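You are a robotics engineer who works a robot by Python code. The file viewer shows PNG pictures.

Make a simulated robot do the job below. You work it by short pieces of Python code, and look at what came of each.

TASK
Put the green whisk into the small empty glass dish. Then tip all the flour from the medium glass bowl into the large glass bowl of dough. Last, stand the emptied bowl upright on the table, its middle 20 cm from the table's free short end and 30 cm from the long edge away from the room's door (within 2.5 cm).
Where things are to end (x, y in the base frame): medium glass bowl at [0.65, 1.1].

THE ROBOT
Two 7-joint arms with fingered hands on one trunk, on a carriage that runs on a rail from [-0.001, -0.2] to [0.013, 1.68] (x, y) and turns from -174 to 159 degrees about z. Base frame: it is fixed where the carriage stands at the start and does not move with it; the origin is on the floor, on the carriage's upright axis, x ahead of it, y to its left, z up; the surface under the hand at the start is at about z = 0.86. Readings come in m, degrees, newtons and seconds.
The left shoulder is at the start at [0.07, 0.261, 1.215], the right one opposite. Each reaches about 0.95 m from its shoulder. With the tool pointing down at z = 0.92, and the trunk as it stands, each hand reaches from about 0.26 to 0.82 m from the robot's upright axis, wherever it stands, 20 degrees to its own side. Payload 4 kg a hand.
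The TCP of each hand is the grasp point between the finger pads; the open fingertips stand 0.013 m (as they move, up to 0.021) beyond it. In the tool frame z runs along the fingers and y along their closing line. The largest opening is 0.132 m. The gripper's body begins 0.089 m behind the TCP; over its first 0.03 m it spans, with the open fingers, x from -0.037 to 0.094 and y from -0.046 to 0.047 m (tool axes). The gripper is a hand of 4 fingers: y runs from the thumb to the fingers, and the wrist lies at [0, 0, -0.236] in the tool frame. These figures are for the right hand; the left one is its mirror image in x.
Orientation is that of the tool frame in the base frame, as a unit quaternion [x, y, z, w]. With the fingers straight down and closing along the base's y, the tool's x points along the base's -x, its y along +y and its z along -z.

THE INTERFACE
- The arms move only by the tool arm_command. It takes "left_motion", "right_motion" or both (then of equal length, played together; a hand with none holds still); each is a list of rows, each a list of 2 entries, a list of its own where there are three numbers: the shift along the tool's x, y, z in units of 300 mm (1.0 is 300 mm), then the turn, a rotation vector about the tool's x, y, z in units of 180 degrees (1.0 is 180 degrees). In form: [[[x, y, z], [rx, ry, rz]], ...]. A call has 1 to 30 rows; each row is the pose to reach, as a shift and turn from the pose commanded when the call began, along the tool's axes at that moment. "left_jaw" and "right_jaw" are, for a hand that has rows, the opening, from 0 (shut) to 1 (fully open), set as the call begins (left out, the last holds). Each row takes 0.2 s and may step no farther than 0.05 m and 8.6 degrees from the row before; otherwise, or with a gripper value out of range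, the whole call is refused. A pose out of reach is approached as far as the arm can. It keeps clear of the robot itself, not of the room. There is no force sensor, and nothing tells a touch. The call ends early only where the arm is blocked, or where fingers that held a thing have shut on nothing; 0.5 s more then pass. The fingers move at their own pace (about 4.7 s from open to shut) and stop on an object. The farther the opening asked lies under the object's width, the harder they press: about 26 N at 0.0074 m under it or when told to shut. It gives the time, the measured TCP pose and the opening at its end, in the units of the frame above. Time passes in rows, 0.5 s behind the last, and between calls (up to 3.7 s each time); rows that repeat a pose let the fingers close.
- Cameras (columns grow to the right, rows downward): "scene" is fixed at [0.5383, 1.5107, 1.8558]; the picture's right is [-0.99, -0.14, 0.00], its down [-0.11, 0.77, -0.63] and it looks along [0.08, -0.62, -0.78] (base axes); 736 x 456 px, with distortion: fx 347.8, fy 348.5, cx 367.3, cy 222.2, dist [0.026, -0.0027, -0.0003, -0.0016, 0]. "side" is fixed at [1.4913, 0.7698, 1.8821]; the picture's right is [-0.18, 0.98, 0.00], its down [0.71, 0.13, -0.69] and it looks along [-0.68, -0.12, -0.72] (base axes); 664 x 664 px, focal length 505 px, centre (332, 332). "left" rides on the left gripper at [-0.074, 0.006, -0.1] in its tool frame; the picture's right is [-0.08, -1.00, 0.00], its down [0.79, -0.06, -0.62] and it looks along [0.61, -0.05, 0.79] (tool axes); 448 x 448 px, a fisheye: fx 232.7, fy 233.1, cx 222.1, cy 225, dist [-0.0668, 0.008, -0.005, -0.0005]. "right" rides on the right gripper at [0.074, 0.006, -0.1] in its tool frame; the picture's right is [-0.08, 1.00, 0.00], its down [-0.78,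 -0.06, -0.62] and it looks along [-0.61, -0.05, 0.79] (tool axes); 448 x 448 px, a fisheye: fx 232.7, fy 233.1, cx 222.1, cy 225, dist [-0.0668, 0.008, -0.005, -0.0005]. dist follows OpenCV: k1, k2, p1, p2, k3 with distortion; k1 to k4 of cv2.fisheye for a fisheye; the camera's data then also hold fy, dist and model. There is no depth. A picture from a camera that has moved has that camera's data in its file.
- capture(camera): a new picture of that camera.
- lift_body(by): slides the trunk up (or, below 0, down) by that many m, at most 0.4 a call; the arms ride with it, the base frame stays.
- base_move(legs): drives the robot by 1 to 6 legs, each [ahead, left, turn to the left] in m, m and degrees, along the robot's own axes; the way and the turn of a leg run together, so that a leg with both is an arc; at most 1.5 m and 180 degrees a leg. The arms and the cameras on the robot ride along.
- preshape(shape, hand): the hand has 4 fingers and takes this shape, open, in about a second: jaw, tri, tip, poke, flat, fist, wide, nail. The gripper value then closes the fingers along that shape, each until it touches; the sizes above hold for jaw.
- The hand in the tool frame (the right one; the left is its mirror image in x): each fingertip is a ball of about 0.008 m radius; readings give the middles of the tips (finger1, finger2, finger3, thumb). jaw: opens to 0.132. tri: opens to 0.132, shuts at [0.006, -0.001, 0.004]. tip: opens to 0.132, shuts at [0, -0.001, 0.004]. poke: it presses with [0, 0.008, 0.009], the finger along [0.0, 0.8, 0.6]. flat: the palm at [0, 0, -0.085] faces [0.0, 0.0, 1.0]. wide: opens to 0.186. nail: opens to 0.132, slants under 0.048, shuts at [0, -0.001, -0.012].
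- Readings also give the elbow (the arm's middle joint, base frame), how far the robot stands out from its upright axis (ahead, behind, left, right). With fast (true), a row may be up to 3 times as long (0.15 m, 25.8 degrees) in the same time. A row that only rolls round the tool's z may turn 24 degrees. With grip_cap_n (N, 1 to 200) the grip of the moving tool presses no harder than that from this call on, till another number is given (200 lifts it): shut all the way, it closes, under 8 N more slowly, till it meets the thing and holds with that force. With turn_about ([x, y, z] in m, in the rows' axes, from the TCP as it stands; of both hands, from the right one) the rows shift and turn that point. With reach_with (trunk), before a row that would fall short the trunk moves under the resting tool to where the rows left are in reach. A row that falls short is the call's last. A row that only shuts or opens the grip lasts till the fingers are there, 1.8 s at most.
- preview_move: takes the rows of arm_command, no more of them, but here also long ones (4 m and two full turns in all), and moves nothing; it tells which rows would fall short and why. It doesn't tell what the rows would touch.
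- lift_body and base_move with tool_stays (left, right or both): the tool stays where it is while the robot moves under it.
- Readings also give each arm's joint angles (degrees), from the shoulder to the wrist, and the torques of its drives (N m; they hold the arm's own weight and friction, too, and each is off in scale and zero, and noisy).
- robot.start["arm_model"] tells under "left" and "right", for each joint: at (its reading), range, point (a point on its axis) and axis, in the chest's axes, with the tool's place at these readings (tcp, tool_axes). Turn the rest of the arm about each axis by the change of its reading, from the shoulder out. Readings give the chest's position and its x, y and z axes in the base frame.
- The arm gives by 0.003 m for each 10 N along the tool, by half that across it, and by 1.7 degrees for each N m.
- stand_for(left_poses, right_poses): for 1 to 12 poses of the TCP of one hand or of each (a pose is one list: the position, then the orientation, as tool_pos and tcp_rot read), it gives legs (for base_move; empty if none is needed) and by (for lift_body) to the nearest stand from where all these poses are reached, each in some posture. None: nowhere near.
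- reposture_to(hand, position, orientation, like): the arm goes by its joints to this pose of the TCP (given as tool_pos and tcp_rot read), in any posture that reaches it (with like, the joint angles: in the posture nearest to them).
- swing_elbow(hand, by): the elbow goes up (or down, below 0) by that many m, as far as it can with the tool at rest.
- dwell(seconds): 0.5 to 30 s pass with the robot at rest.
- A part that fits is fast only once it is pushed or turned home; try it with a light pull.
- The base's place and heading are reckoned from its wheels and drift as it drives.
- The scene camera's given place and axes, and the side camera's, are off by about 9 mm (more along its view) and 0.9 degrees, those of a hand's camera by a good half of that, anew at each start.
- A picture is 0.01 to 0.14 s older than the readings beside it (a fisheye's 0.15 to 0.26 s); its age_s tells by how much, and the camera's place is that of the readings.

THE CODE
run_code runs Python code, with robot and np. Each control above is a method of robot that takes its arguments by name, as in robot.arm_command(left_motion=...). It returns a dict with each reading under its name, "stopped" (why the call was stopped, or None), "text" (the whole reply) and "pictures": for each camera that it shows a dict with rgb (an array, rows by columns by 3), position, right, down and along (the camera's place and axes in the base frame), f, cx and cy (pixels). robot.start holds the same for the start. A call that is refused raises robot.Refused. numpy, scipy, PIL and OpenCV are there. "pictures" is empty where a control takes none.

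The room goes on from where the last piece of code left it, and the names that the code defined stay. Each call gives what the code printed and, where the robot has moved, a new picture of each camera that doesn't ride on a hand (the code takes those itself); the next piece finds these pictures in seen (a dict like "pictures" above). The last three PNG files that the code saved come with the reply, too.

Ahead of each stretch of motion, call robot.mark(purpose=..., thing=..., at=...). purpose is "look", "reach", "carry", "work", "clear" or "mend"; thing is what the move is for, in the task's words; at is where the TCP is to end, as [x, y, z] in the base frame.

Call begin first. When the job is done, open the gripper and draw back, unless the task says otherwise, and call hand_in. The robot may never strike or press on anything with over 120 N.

Request:
begin()

```text
The code runs in /workdir/runs/start0.
time_s: 0.0
left_tool_pos: [0.2885, 0.3885, 1.2805]
left_tcp_rot: [0.0, 1.0, 0.0, 0.001]
left_grip_width: 0.1317
left_shape: jaw
left_fingertips: [[-0.0231, 0.0737, 0.0047], [-0.0004, 0.0738, 0.0036], [0.0232, 0.0741, 0.005], [0.0007, -0.0758, 0.004]]
left_joint angles: [17.8, 119.5, 15.7, 114.6, -48.1, 106.0, -59.8]
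left_joint torques: [6.05, 12.46, 5.21, -5.2, 0.77, 0.12, 0.03]
left_elbow: [0.0386, 0.5801, 1.4057]
right_tool_pos: [0.5601, 0.0009, 1.3267]
right_tcp_rot: [0.0, 1.0, 0.0, 0.0]
right_grip_width: 0.1319
right_shape: jaw
right_fingertips: [[0.0229, 0.0738, 0.0057], [0.0002, 0.0741, 0.0056], [-0.023, 0.0741, 0.006], [0.0002, -0.0751, 0.0038]]
right_joint angles: [120.2, 3.8, -74.8, 68.4, 114.2, -115.2, -15.8]
right_joint torques: [26.44, 3.26, 5.41, -1.29, -0.59, 0.02, 0.1]
right_elbow: [0.3894, -0.2543, 1.4084]
trunk travel left (down, up): [-0.692, 0.248]
robot x, y, heading: [-0.0028, -0.0019, 0.1]
stands out: [0.602, 0.218, 1.891, 0.411]
chest position: [-0.0003, -0.0003, 1.2143]
chest axes: [[1.0, 0.0, 0.0], [0.0, 1.0, 0.0], [0.0, 0.0, 1.0]]
at 0 s; pictures: scene, side
```

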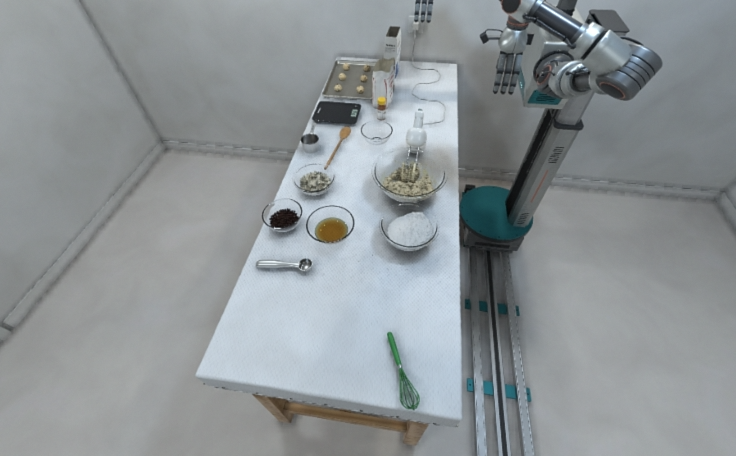

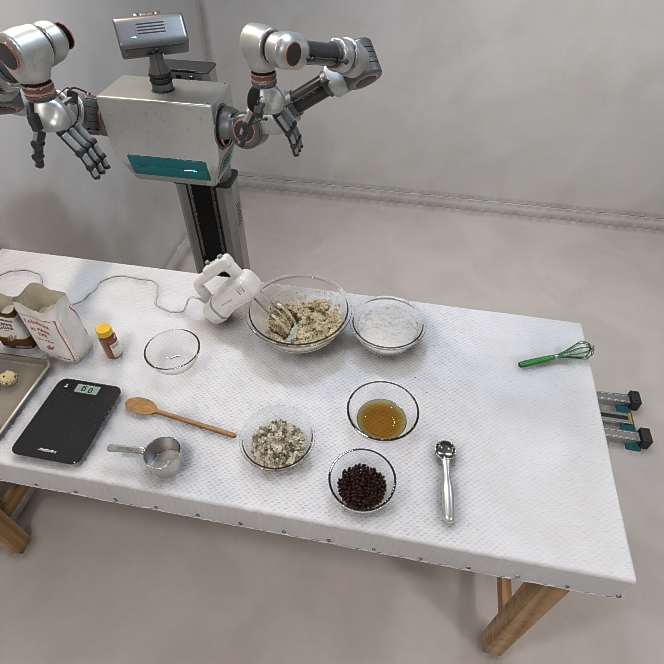

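```python
import numpy as np, cv2, json
from PIL import Image
print(robot.start.keys())
for k,v in robot.start.items():
    if k not in('pictures','text'): print(k,v)
for c,p in robot.start['pictures'].items():
    print(c,{k:v for k,v in p.items() if k!='rgb'})
def up(img,box,s,name):
    x0,y0,x1,y1=box
    Image.fromarray(img[y0:y1,x0:x1]).resize(((x1-x0)*s,(y1-y0)*s),Image.BICUBIC).save(name)
P0=robot.start['pictures']
up(P0['side']['rgb'],(120,230,450,450),4,'a.png')
up(P0['scene']['rgb'],(300,90,480,270),6,'b.png')
print([m for m in dir(robot) if not m.startswith('_')])
```

```text
dict_keys(['stopped', 'text', 'time_s', 'left_tool_pos', 'left_tcp_rot', 'left_grip_width', 'left_shape', 'left_fingertips', 'left_joint angles', 'left_joint torques', 'left_elbow', 'right_tool_pos', 'right_tcp_rot', 'right_grip_width', 'right_shape', 'right_fingertips', 'right_joint angles', 'right_joint torques', 'right_elbow', 'trunk travel left (down, up)', 'robot x, y, heading', 'stands out', 'chest position', 'chest axes', 'pictures', 'arm_model'])
stopped None
time_s 0.0
left_tool_pos [0.2885, 0.3885, 1.2805]
left_tcp_rot [0.0, 1.0, 0.0, 0.001]
left_grip_width 0.1317
left_shape jaw
left_fingertips [[-0.0231, 0.0737, 0.0047], [-0.0004, 0.0738, 0.0036], [0.0232, 0.0741, 0.005], [0.0007, -0.0758, 0.004]]
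left_joint angles [17.8, 119.5, 15.7, 114.6, -48.1, 106.0, -59.8]
left_joint torques [6.05, 12.46, 5.21, -5.2, 0.77, 0.12, 0.03]
left_elbow [0.0386, 0.5801, 1.4057]
right_tool_pos [0.5601, 0.0009, 1.3267]
right_tcp_rot [0.0, 1.0, 0.0, 0.0]
right_grip_width 0.1319
right_shape jaw
right_fingertips [[0.0229, 0.0738, 0.0057], [0.0002, 0.0741, 0.0056], [-0.023, 0.0741, 0.006], [0.0002, -0.0751, 0.0038]]
right_joint angles [120.2, 3.8, -74.8, 68.4, 114.2, -115.2, -15.8]
right_joint torques [26.44, 3.26, 5.41, -1.29, -0.59, 0.02, 0.1]
right_elbow [0.3894, -0.2543, 1.4084]
trunk travel left (down, up) [-0.692, 0.248]
robot x, y, heading [-0.0028, -0.0019, 0.1]
stands out [0.602, 0.218, 1.891, 0.411]
chest position [-0.0003, -0.0003, 1.2143]
chest axes [[1.0, 0.0, 0.0], [0.0, 1.0, 0.0], [0.0, 0.0, 1.0]]
arm_model {'left': {'at': [17.79, 119.5, 15.69, 114.62, -48.08, 105.98, -59.76], 'range': [[-66.0, 170.0], [-23.0, 147.0], [-147.0, 147.0], [2.0, 144.0], [-164.0, 164.0], [-115.0, 115.0], [-172.0, 172.0]], 'point': [[0.07, 0.1879, 0.0], [0.07, 0.261, 0.0], [0.0532, 0.3583, 0.0524], [0.0404, 0.5811, 0.191], [0.135, 0.553, 0.2402], [0.289, 0.3884, 0.3022], [0.2891, 0.3884, 0.2472]], 'axis': [[0.0, -1.0, 0.0], [0.9522, 0.0, 0.3055], [0.1505, -0.8703, -0.4689], [0.5135, 0.4741, -0.7152], [-0.8307, 0.4836, -0.2758], [0.5031, 0.8642, 0.0001], [-0.0004, 0.0001, 1.0]], 'slides': [False, False, False, False, False, False, False], 'tcp': [0.2891, 0.3884, 0.0659], 'tool_axes': [[-1.0, -0.0005, -0.0004], [-0.0005, 1.0, -0.0001], [0.0004, -0.0001, -1.0]]}, 'right': {'at': [120.2, 3.84, -74.81, 68.44, 114.24, -115.17, -15.78], 'range': [[-66.0, 170.0], [-23.0, 147.0], [-147.0, 147.0], [2.0, 144.0], [-164.0, 164.0], [-115.0, 115.0], [-172.0, 172.0]], 'point': [[0.07, -0.188, 0.0], [0.07, -0.2611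, 0.0], [0.1664, -0.2685, 0.0561], [0.3889, -0.2558, 0.1951], [0.441, -0.1768, 0.2517], [0.5586, 0.0013, 0.3472], [0.5586, 0.0013, 0.2922]], 'axis': [[0.0, -1.0, 0.0], [0.503, 0.0, -0.8643], [0.8624, -0.0669, 0.5018], [-0.5006, -0.2614, 0.8253], [0.2463, 0.8709, 0.4252], [0.9623, -0.272, -0.0001], [-0.0001, 0.0, -1.0]], 'slides': [False, False, False, False, False, False, False], 'tcp': [0.5586, 0.0013, 0.1109], 'tool_axes': [[-1.0, 0.0, 0.0001], [0.0, 1.0, 0.0], [-0.0001, 0.0, -1.0]]}}
scene {'position': array([0.5383, 1.5107, 1.8558]), 'right': array([-0.9907, -0.1357,  0.    ]), 'down': array([-0.1059,  0.773 , -0.6255]), 'along': array([ 0.0849, -0.6197, -0.7802]), 'f': 347.8, 'cx': 367.3, 'cy': 222.2, 'fy': 348.5, 'dist': array([ 0.026 , -0.0027, -0.0003, -0.0016,  0.    ]), 'model': 'radial', 'age_s': 0.068}
right {'position': array([0.4837, 0.0074, 1.4245]), 'right': array([ 7.650e-02,  9.971e-01, -3.000e-04]), 'down': array([ 0.7858, -0.0601,  0.6155]), 'along': array([ 0.6136, -0.0474, -0.7882]), 'f': 232.7, 'cx': 222.1, 'cy': 225.0, 'fy': 233.1, 'dist': array([-0.0668,  0.008 , -0.005 , -0.0005]), 'model': 'fisheye', 'age_s': 0.208}
left {'position': array([0.3632, 0.3941, 1.3806]), 'right': array([ 7.85e-02, -9.97e-01,  5.00e-04]), 'down': array([-0.785 , -0.0615,  0.6164]), 'along': array([-0.6144, -0.0488, -0.7874]), 'f': 232.7, 'cx': 222.1, 'cy': 225.0, 'fy': 233.1, 'dist': array([-0.0668,  0.008 , -0.005 , -0.0005]), 'model': 'fisheye', 'age_s': 0.199}
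side {'position': array([1.4913, 0.7698, 1.8821]), 'right': array([-0.1761,  0.9844,  0.    ]), 'down': array([ 0.7108,  0.1272, -0.6918]), 'along': array([-0.681 , -0.1218, -0.7221]), 'f': 505.4, 'cx': 332.0, 'cy': 332.0, 'age_s': 0.082}
['Refused', 'start']
at 0 s; pictures: a.png, b.png
```

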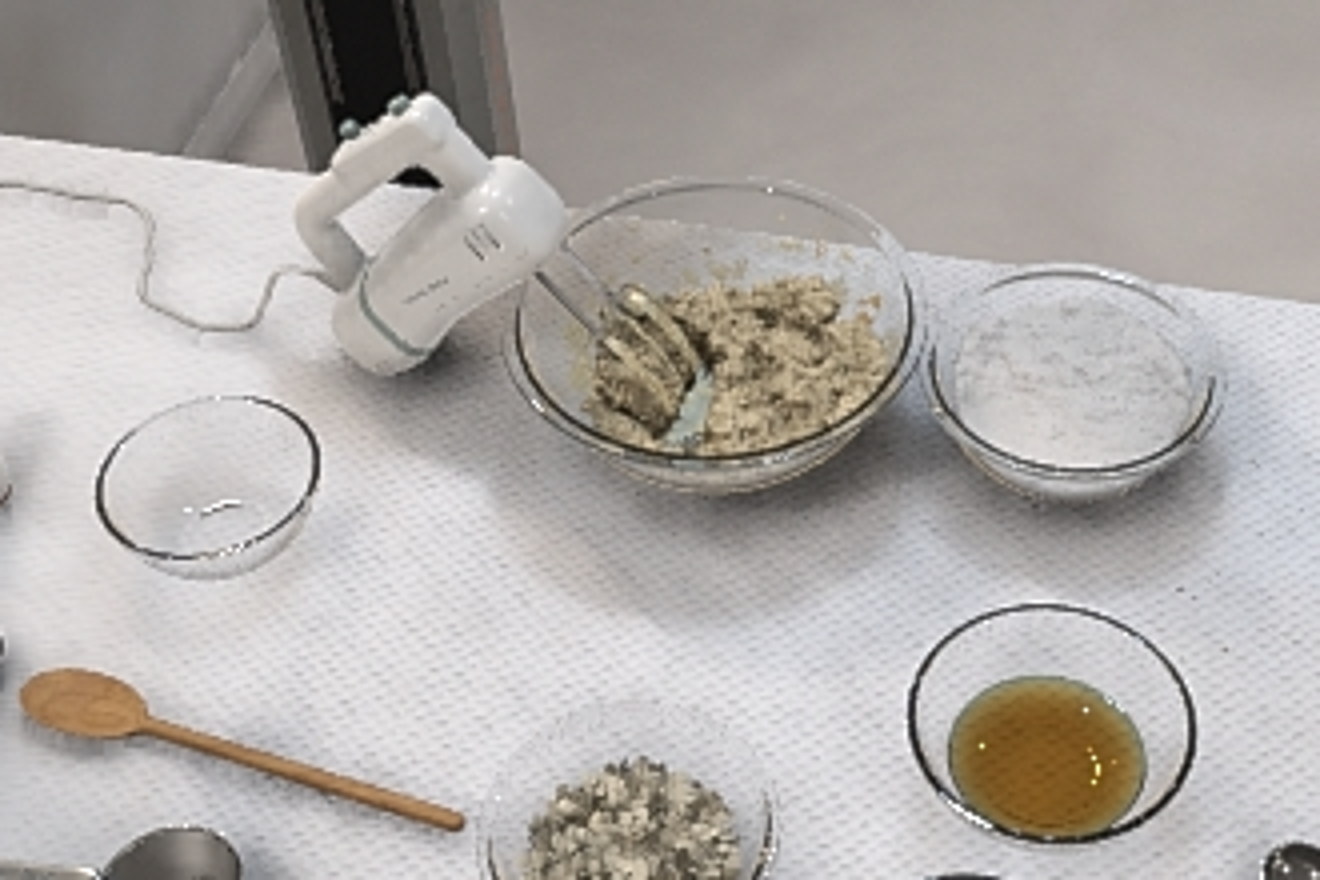

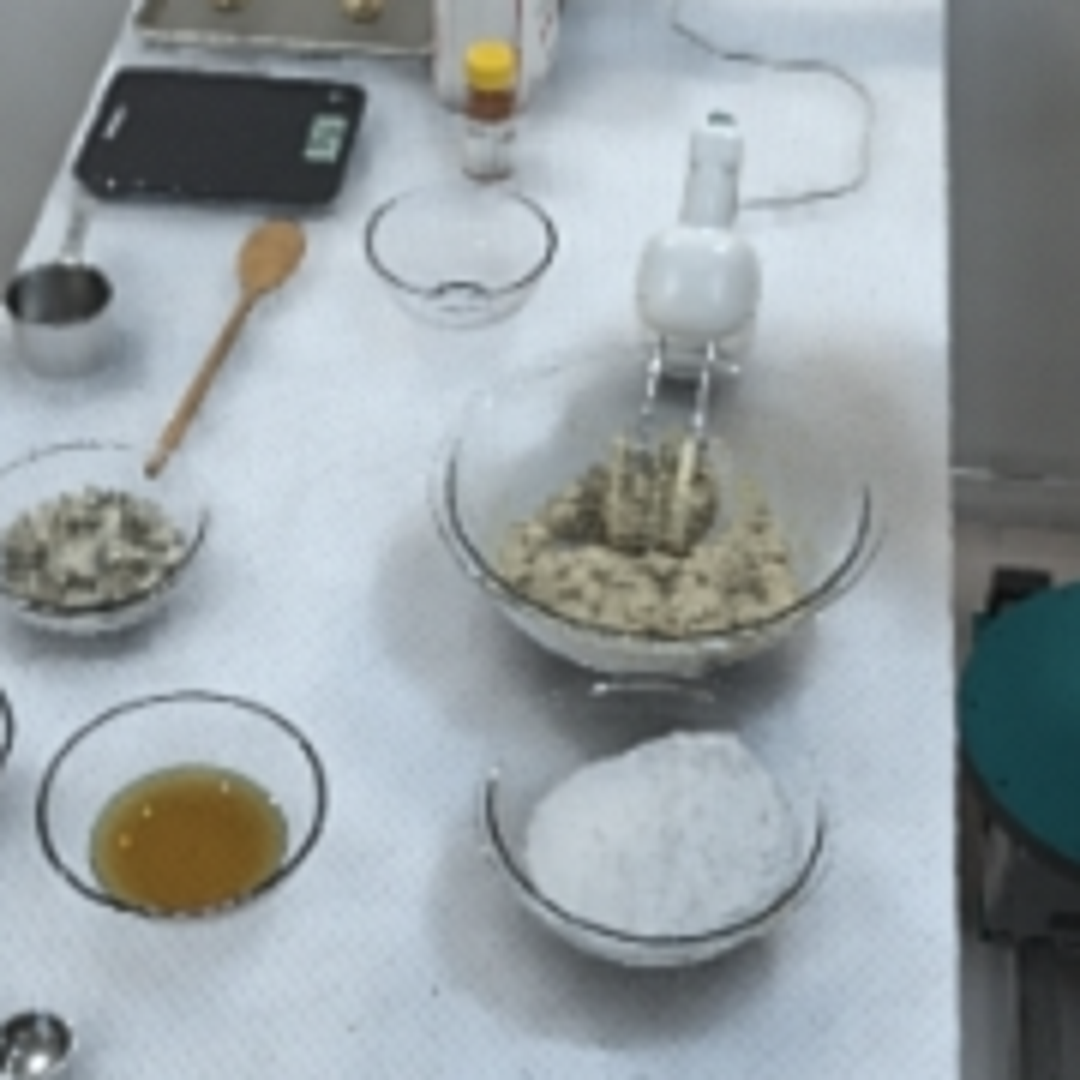

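```python
Image.fromarray(np.hstack([P0['left']['rgb'],P0['right']['rgb']])).resize((1792,896),Image.BICUBIC).save('a.png')
up(P0['side']['rgb'],(500,300,620,400),9,'b.png')
up(P0['scene']['rgb'],(360,320,480,440),8,'c.png')
```

```text
at 0 s; pictures: a.png, b.png, c.png
```

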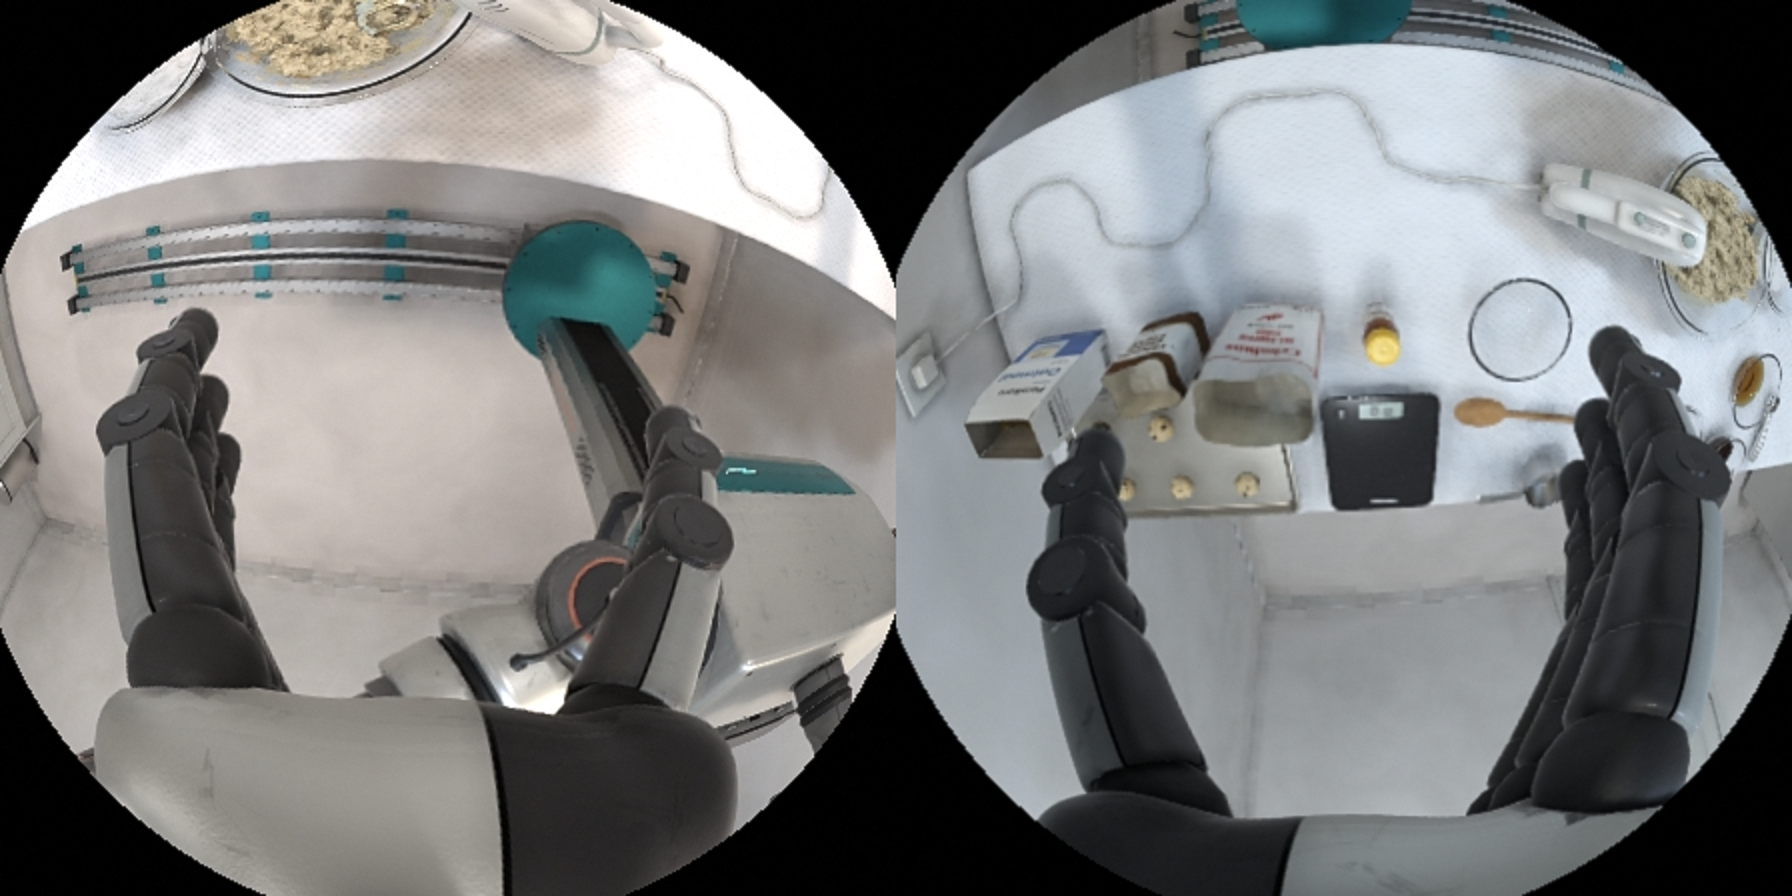

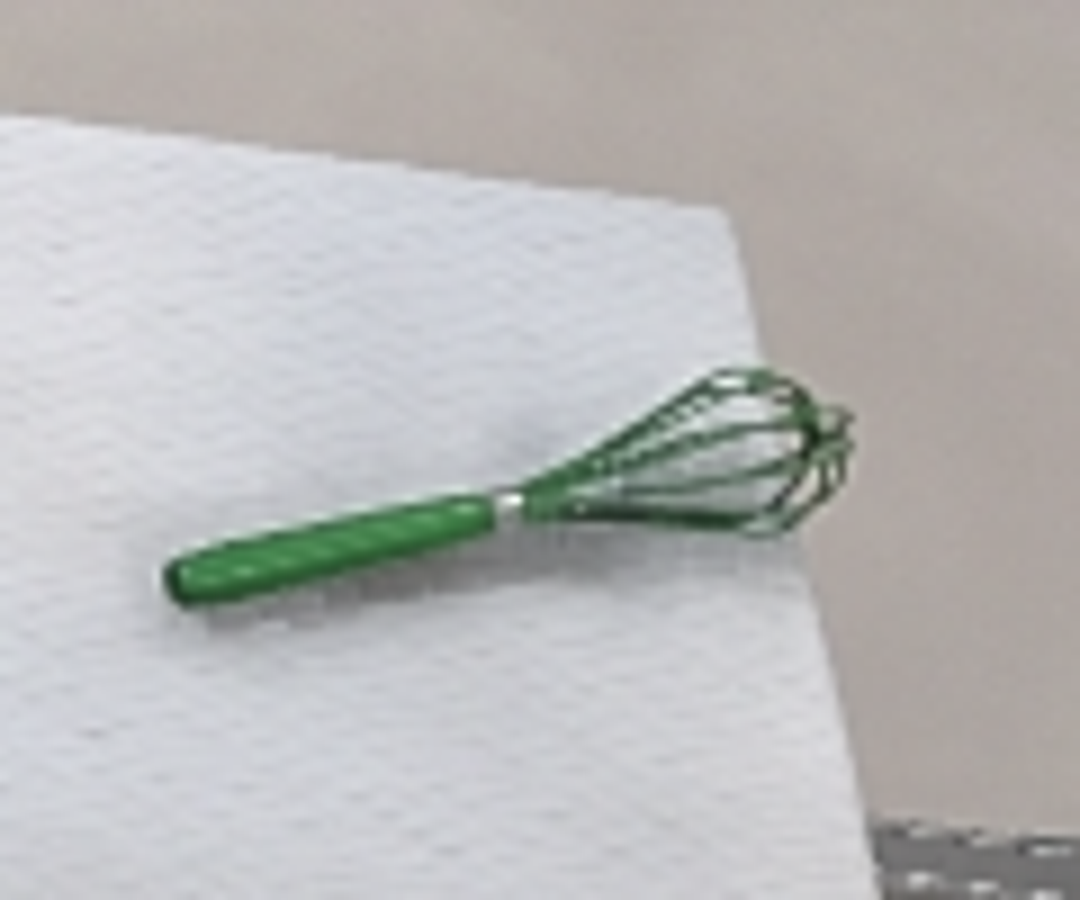

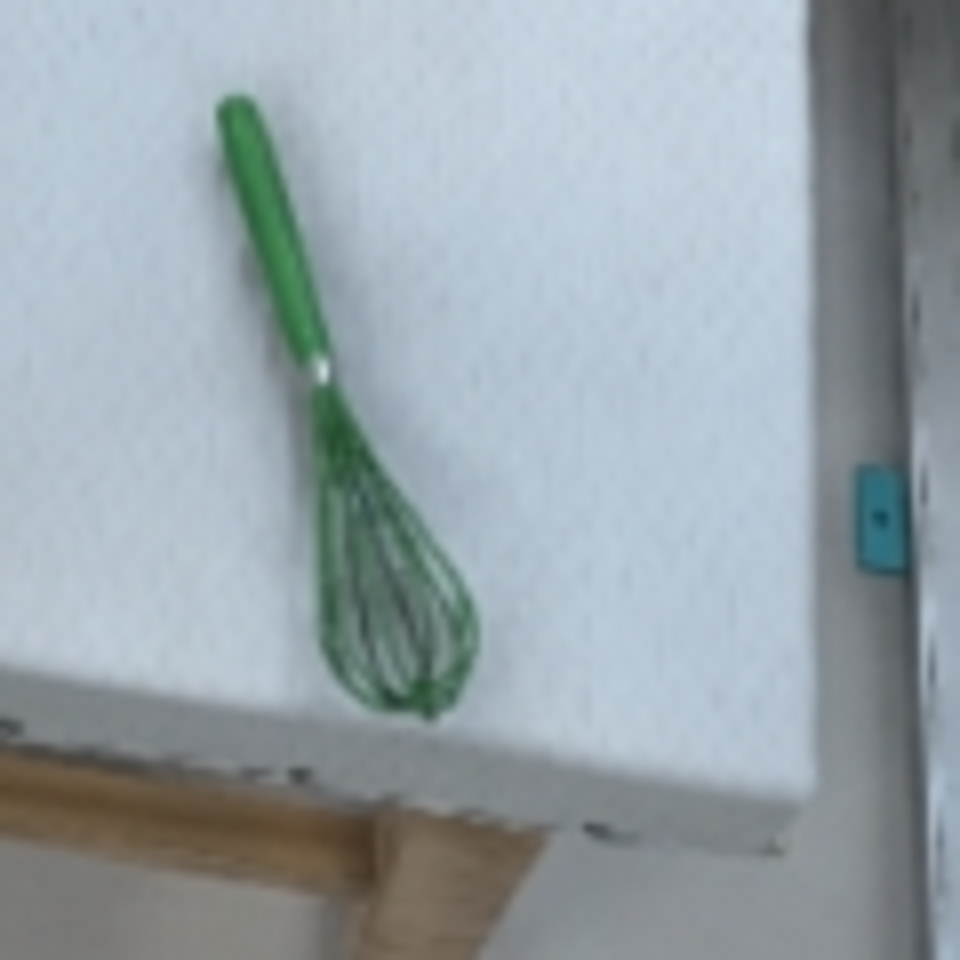

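```python
from scipy.spatial.transform import Rotation as Ro, Slerp
from scipy.optimize import least_squares
np.set_printoptions(precision=4,suppress=True,linewidth=160)
def camK(p): return np.array([[p['f'],0,p['cx']],[0,p.get('fy',p['f']),p['cy']],[0,0,1.]])
def camR(p):
    M=np.array([p['right'],p['down'],p['along']],float)
    U,S,Vt=np.linalg.svd(M); return U@Vt   # world->cam
def ray(p,uv):
    uv=np.array(uv,float).reshape(-1,1,2)
    m=p.get('model')
    if m=='fisheye': n=cv2.fisheye.undistortPoints(uv,camK(p),np.array(p['dist'],float))
    elif m=='radial': n=cv2.undistortPoints(uv,camK(p),np.array(p['dist'],float))
    else: n=cv2.undistortPoints(uv,camK(p),None)
    n=n.reshape(-1,2); d=np.c_[n,np.ones(len(n))]@camR(p)
    d/=np.linalg.norm(d,axis=1)[:,None]
    return d
def proj(p,X):
    X=np.array(X,float).reshape(-1,3); Xc=(X-np.array(p['position']))@camR(p).T
    m=p.get('model')
    if m=='fisheye':
        r=np.hypot(Xc[:,0],Xc[:,1]); th=np.arctan2(r,Xc[:,2]); k=p['dist']
        td=th*(1+k[0]*th**2+k[1]*th**4+k[2]*th**6+k[3]*th**8)
        return np.c_[p['f']*td*Xc[:,0]/r+p['cx'],p['fy']*td*Xc[:,1]/r+p['cy']]
    d=np.array(p['dist'],float) if m=='radial' else None
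    return cv2.projectPoints(Xc,np.zeros(3),np.zeros(3),camK(p),d)[0].reshape(-1,2)
def onz(p,uv,z):
    d=ray(p,uv); o=np.array(p['position']); return (o+d*((z-o[2])/d[:,2])[:,None]).squeeze()
def tri(obs):
    A=np.zeros((3,3));b=np.zeros(3)
    for p,uv in obs:
        d=ray(p,uv)[0]; M=np.eye(3)-np.outer(d,d); A+=M; b+=M@np.array(p['position'])
    X=np.linalg.solve(A,b)
    res=[np.linalg.norm(np.cross(X-np.array(p['position']),ray(p,uv)[0])) for p,uv in obs]
    return X,np.array(res)
def U(box,s,u,v): return ((u+.5)/s-.5+box[0],(v+.5)/s-.5+box[1])
S,C=P0['side'],P0['scene']
bs=(500,300);bc=(360,320)
print('corner near',tri([(S,U(bs,9,725,208)),(C,U(bc,8,815,790))]))
print('corner far',tri([(S,(636,582)),(C,(196,375))]))
print('handle end',tri([(S,U(bs,9,170,583)),(C,U(bc,8,233,100))]))
print('ferrule',tri([(S,U(bs,9,510,507)),(C,U(bc,8,318,372))]))
print('whisk tip',tri([(S,U(bs,9,840,432)),(C,U(bc,8,425,705))]))
print('yellow cap',tri([(S,(104,328)),(C,U((300,90),6,490,55)),(P0['right'],((1383-896)/2,347/2))]))
print('spoon end',tri([(S,U((120,230),4,462,823)),(C,U((300,90),6,152,472))]))
```

```text
corner near (array([0.319 , 1.3064, 0.8189]), array([0.0026, 0.0026]))
corner far (array([1.0543, 1.2984, 0.8196]), array([0.0043, 0.0043]))
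handle end (array([0.53  , 1.1098, 0.8327]), array([0.0025, 0.0025]))
ferrule (array([0.4922, 1.2079, 0.846 ]), array([0.0038, 0.0038]))
whisk tip (array([0.4504, 1.3074, 0.8534]), array([0.0037, 0.0037]))
yellow cap (array([0.6936, 0.0352, 0.9462]), array([0.0075, 0.0217, 0.017 ]))
spoon end (array([0.8742, 0.4195, 0.8221]), array([0.0014, 0.0014]))
at 0 s; pictures: none, as the robot has not moved
```

```python
from PIL import ImageDraw
def tips(r,h):
    R=Ro.from_quat(r[h+'_tcp_rot']); return R.apply(np.array(r[h+'_fingertips']))+np.array(r[h+'_tool_pos'])
def crop(p,box,s,pts=None,lines=None,grid=0,gamma=1.0):
    x0,y0,x1,y1=[int(v) for v in box]
    a=p['rgb']
    if gamma!=1: a=(255*(a/255.)**gamma).astype(np.uint8)
    im=Image.fromarray(a).crop((x0,y0,x1,y1)).resize(((x1-x0)*s,(y1-y0)*s),Image.BICUBIC)
    d=ImageDraw.Draw(im)
    T=lambda uv:((uv[0]-x0+.5)*s-.5,(uv[1]-y0+.5)*s-.5)
    if grid:
        for x in range((x0//grid+1)*grid,x1,grid):
            u=T((x,0))[0]; d.line([(u,0),(u,10)],fill='blue'); d.text((u+2,10),str(x),fill='blue')
        for y in range((y0//grid+1)*grid,y1,grid):
            v=T((0,y))[1]; d.line([(0,v),(10,v)],fill='blue'); d.text((12,v-5),str(y),fill='blue')
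    if pts is not None:
        for uv in proj(p,pts):
            u,v=T(uv); d.ellipse([u-2.5,v-2.5,u+2.5,v+2.5],fill='red')
    for L in (lines or []):
        for uv in proj(p,L):
            u,v=T(uv); d.ellipse([u-1,v-1,u+1,v+1],fill='magenta')
    return im
def hcat(ims,name):
    W=sum(i.width for i in ims);H=max(i.height for i in ims);o=Image.new('RGB',(W,H));x=0
    for i in ims:o.paste(i,(x,0));x+=i.width
    o.save(name)
r0=robot.start
TL,TR=tips(r0,'left'),tips(r0,'right')
hcat([crop(S,(20,110,120,190),9,TR,gamma=.6),crop(S,(240,90,320,170),9,TL,gamma=.6)],'a.png')
hcat([crop(C,(400,0,450,50),12,TR,gamma=.6),crop(C,(475,30,545,100),12,TL,gamma=.6)],'b.png')
hcat([crop(P0['left'],(0,0,448,448),2,TL,gamma=.6),crop(P0['right'],(0,0,448,448),2,TR,gamma=.6)],'c.png')
print(proj(S,TR),proj(S,TL),proj(C,TR),proj(C,TL))
```

```text
[[103.0509 164.1744]
 [ 98.2153 169.0912]
 [ 93.0814 174.4566]
 [ 36.6115 162.5433]] [[294.4247 150.8673]
 [296.4522 146.338 ]
 [298.6321 142.6894]
 [240.3446 141.543 ]] [[419.7221  13.5126]
 [413.6129  13.1848]
 [407.379   12.9631]
 [415.6981  -2.7893]] [[485.673   85.016 ]
 [493.29    85.2092]
 [501.0105  86.2182]
 [489.8078  61.3918]]
at 0 s; pictures: a.png, b.png, c.png
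```

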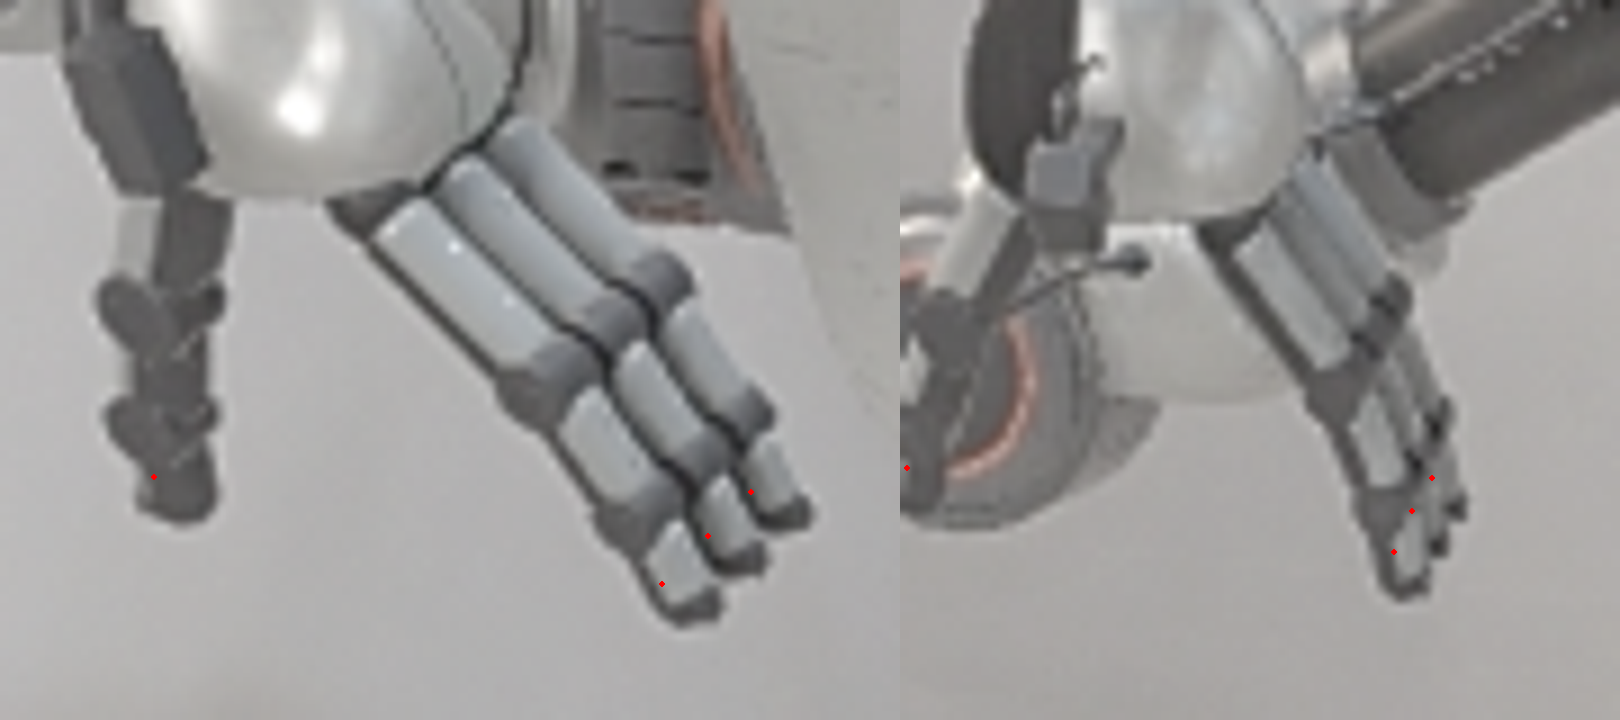

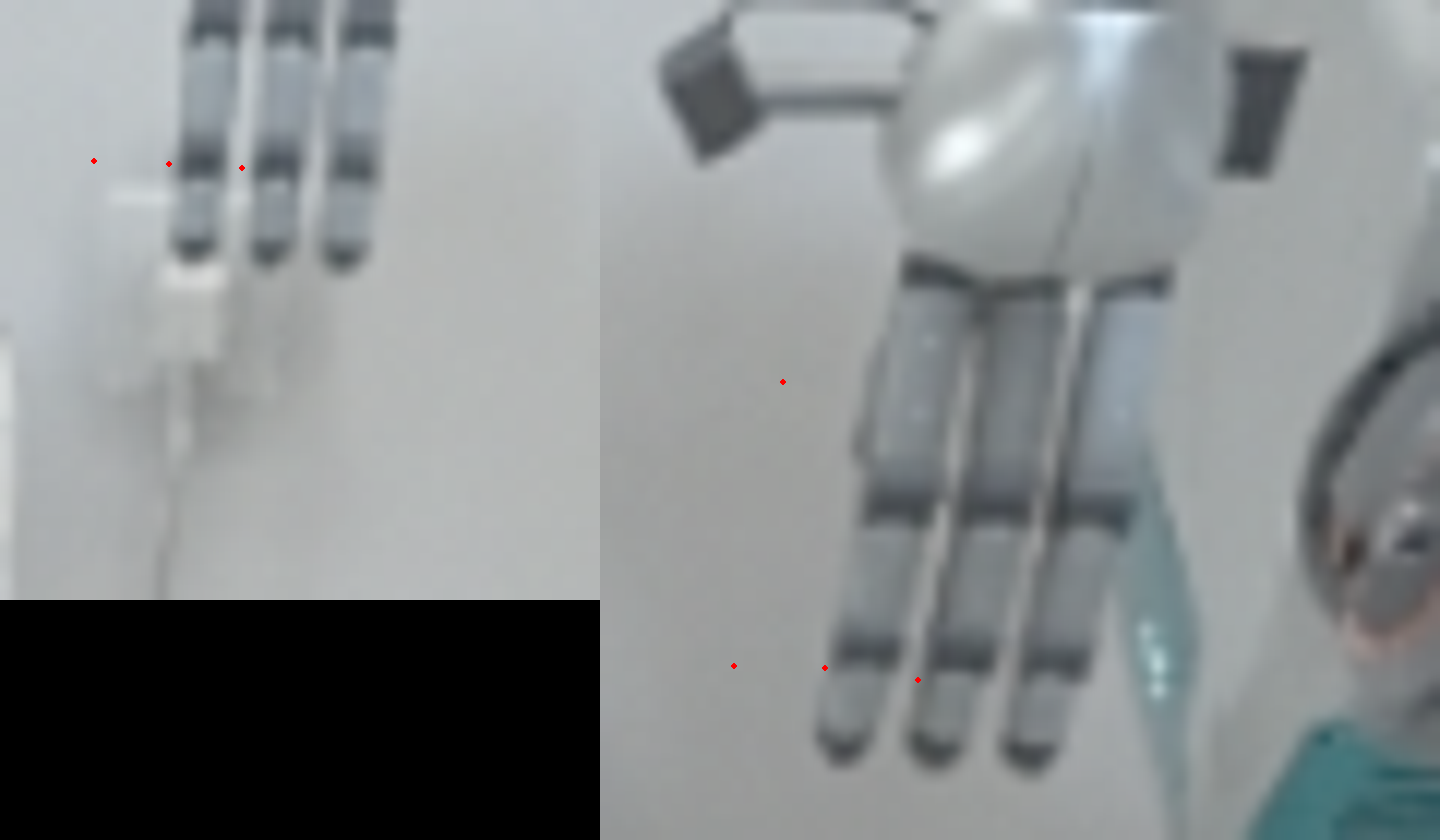

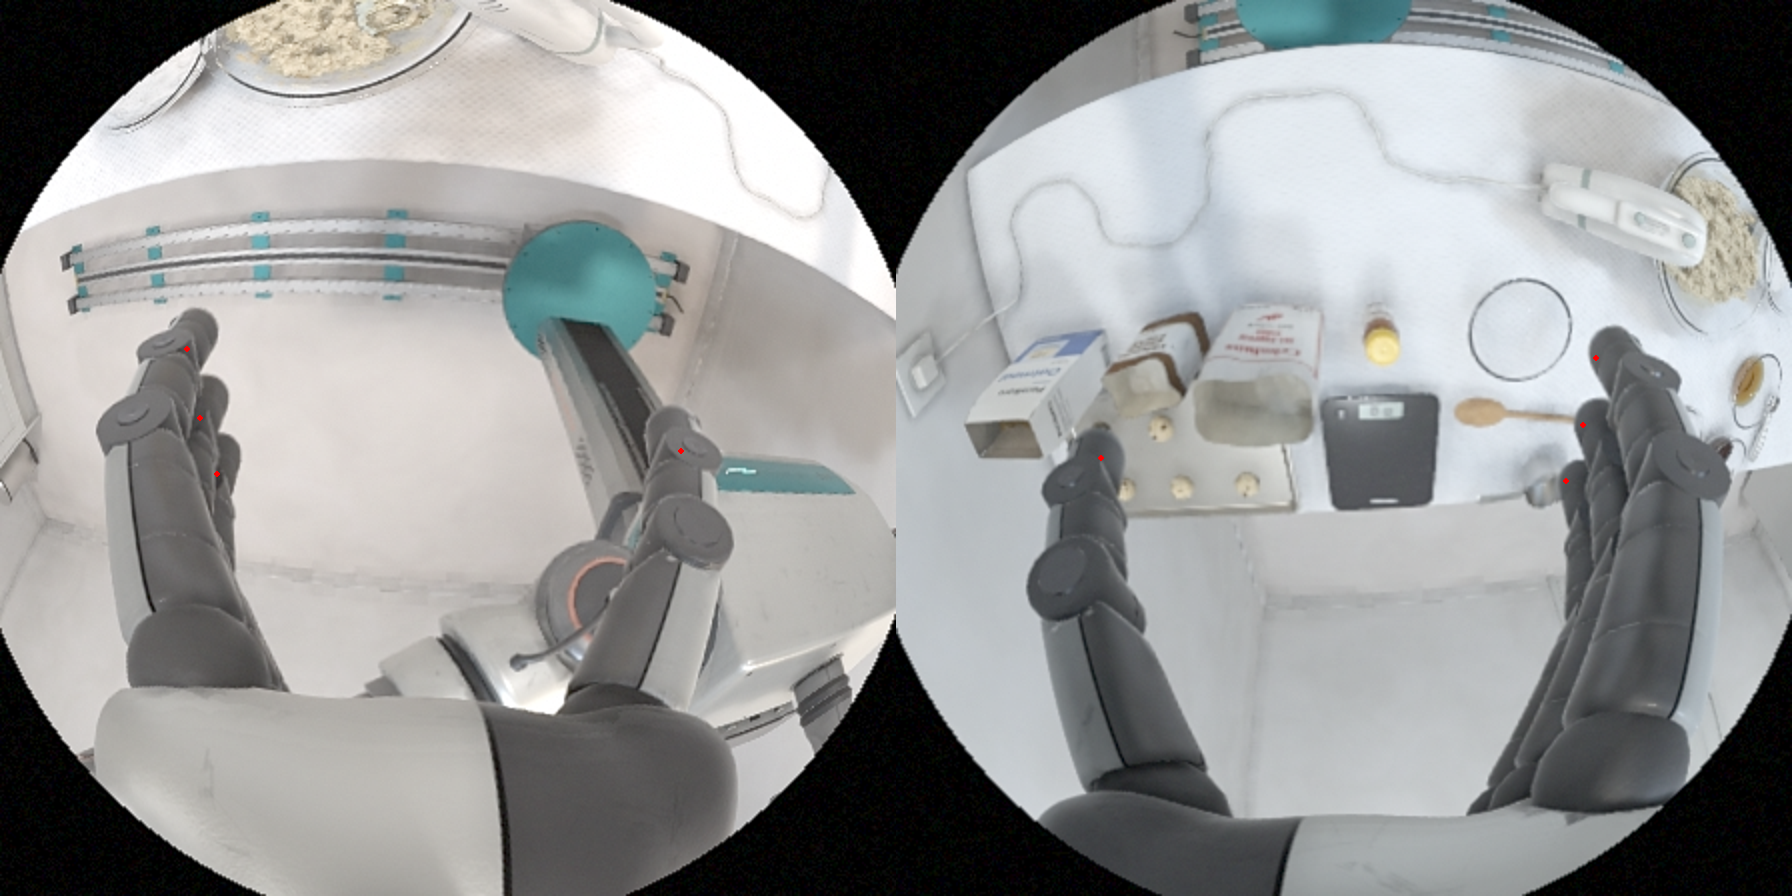

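```python
crop(S,(0,240,250,490),6,grid=10).save('a.png')
crop(C,(290,50,470,180),8,grid=10).save('b.png')
crop(P0['right'],(200,30,448,270),6,grid=10).save('c.png')
```

```text
at 0 s; pictures: a.png, b.png, c.png
```

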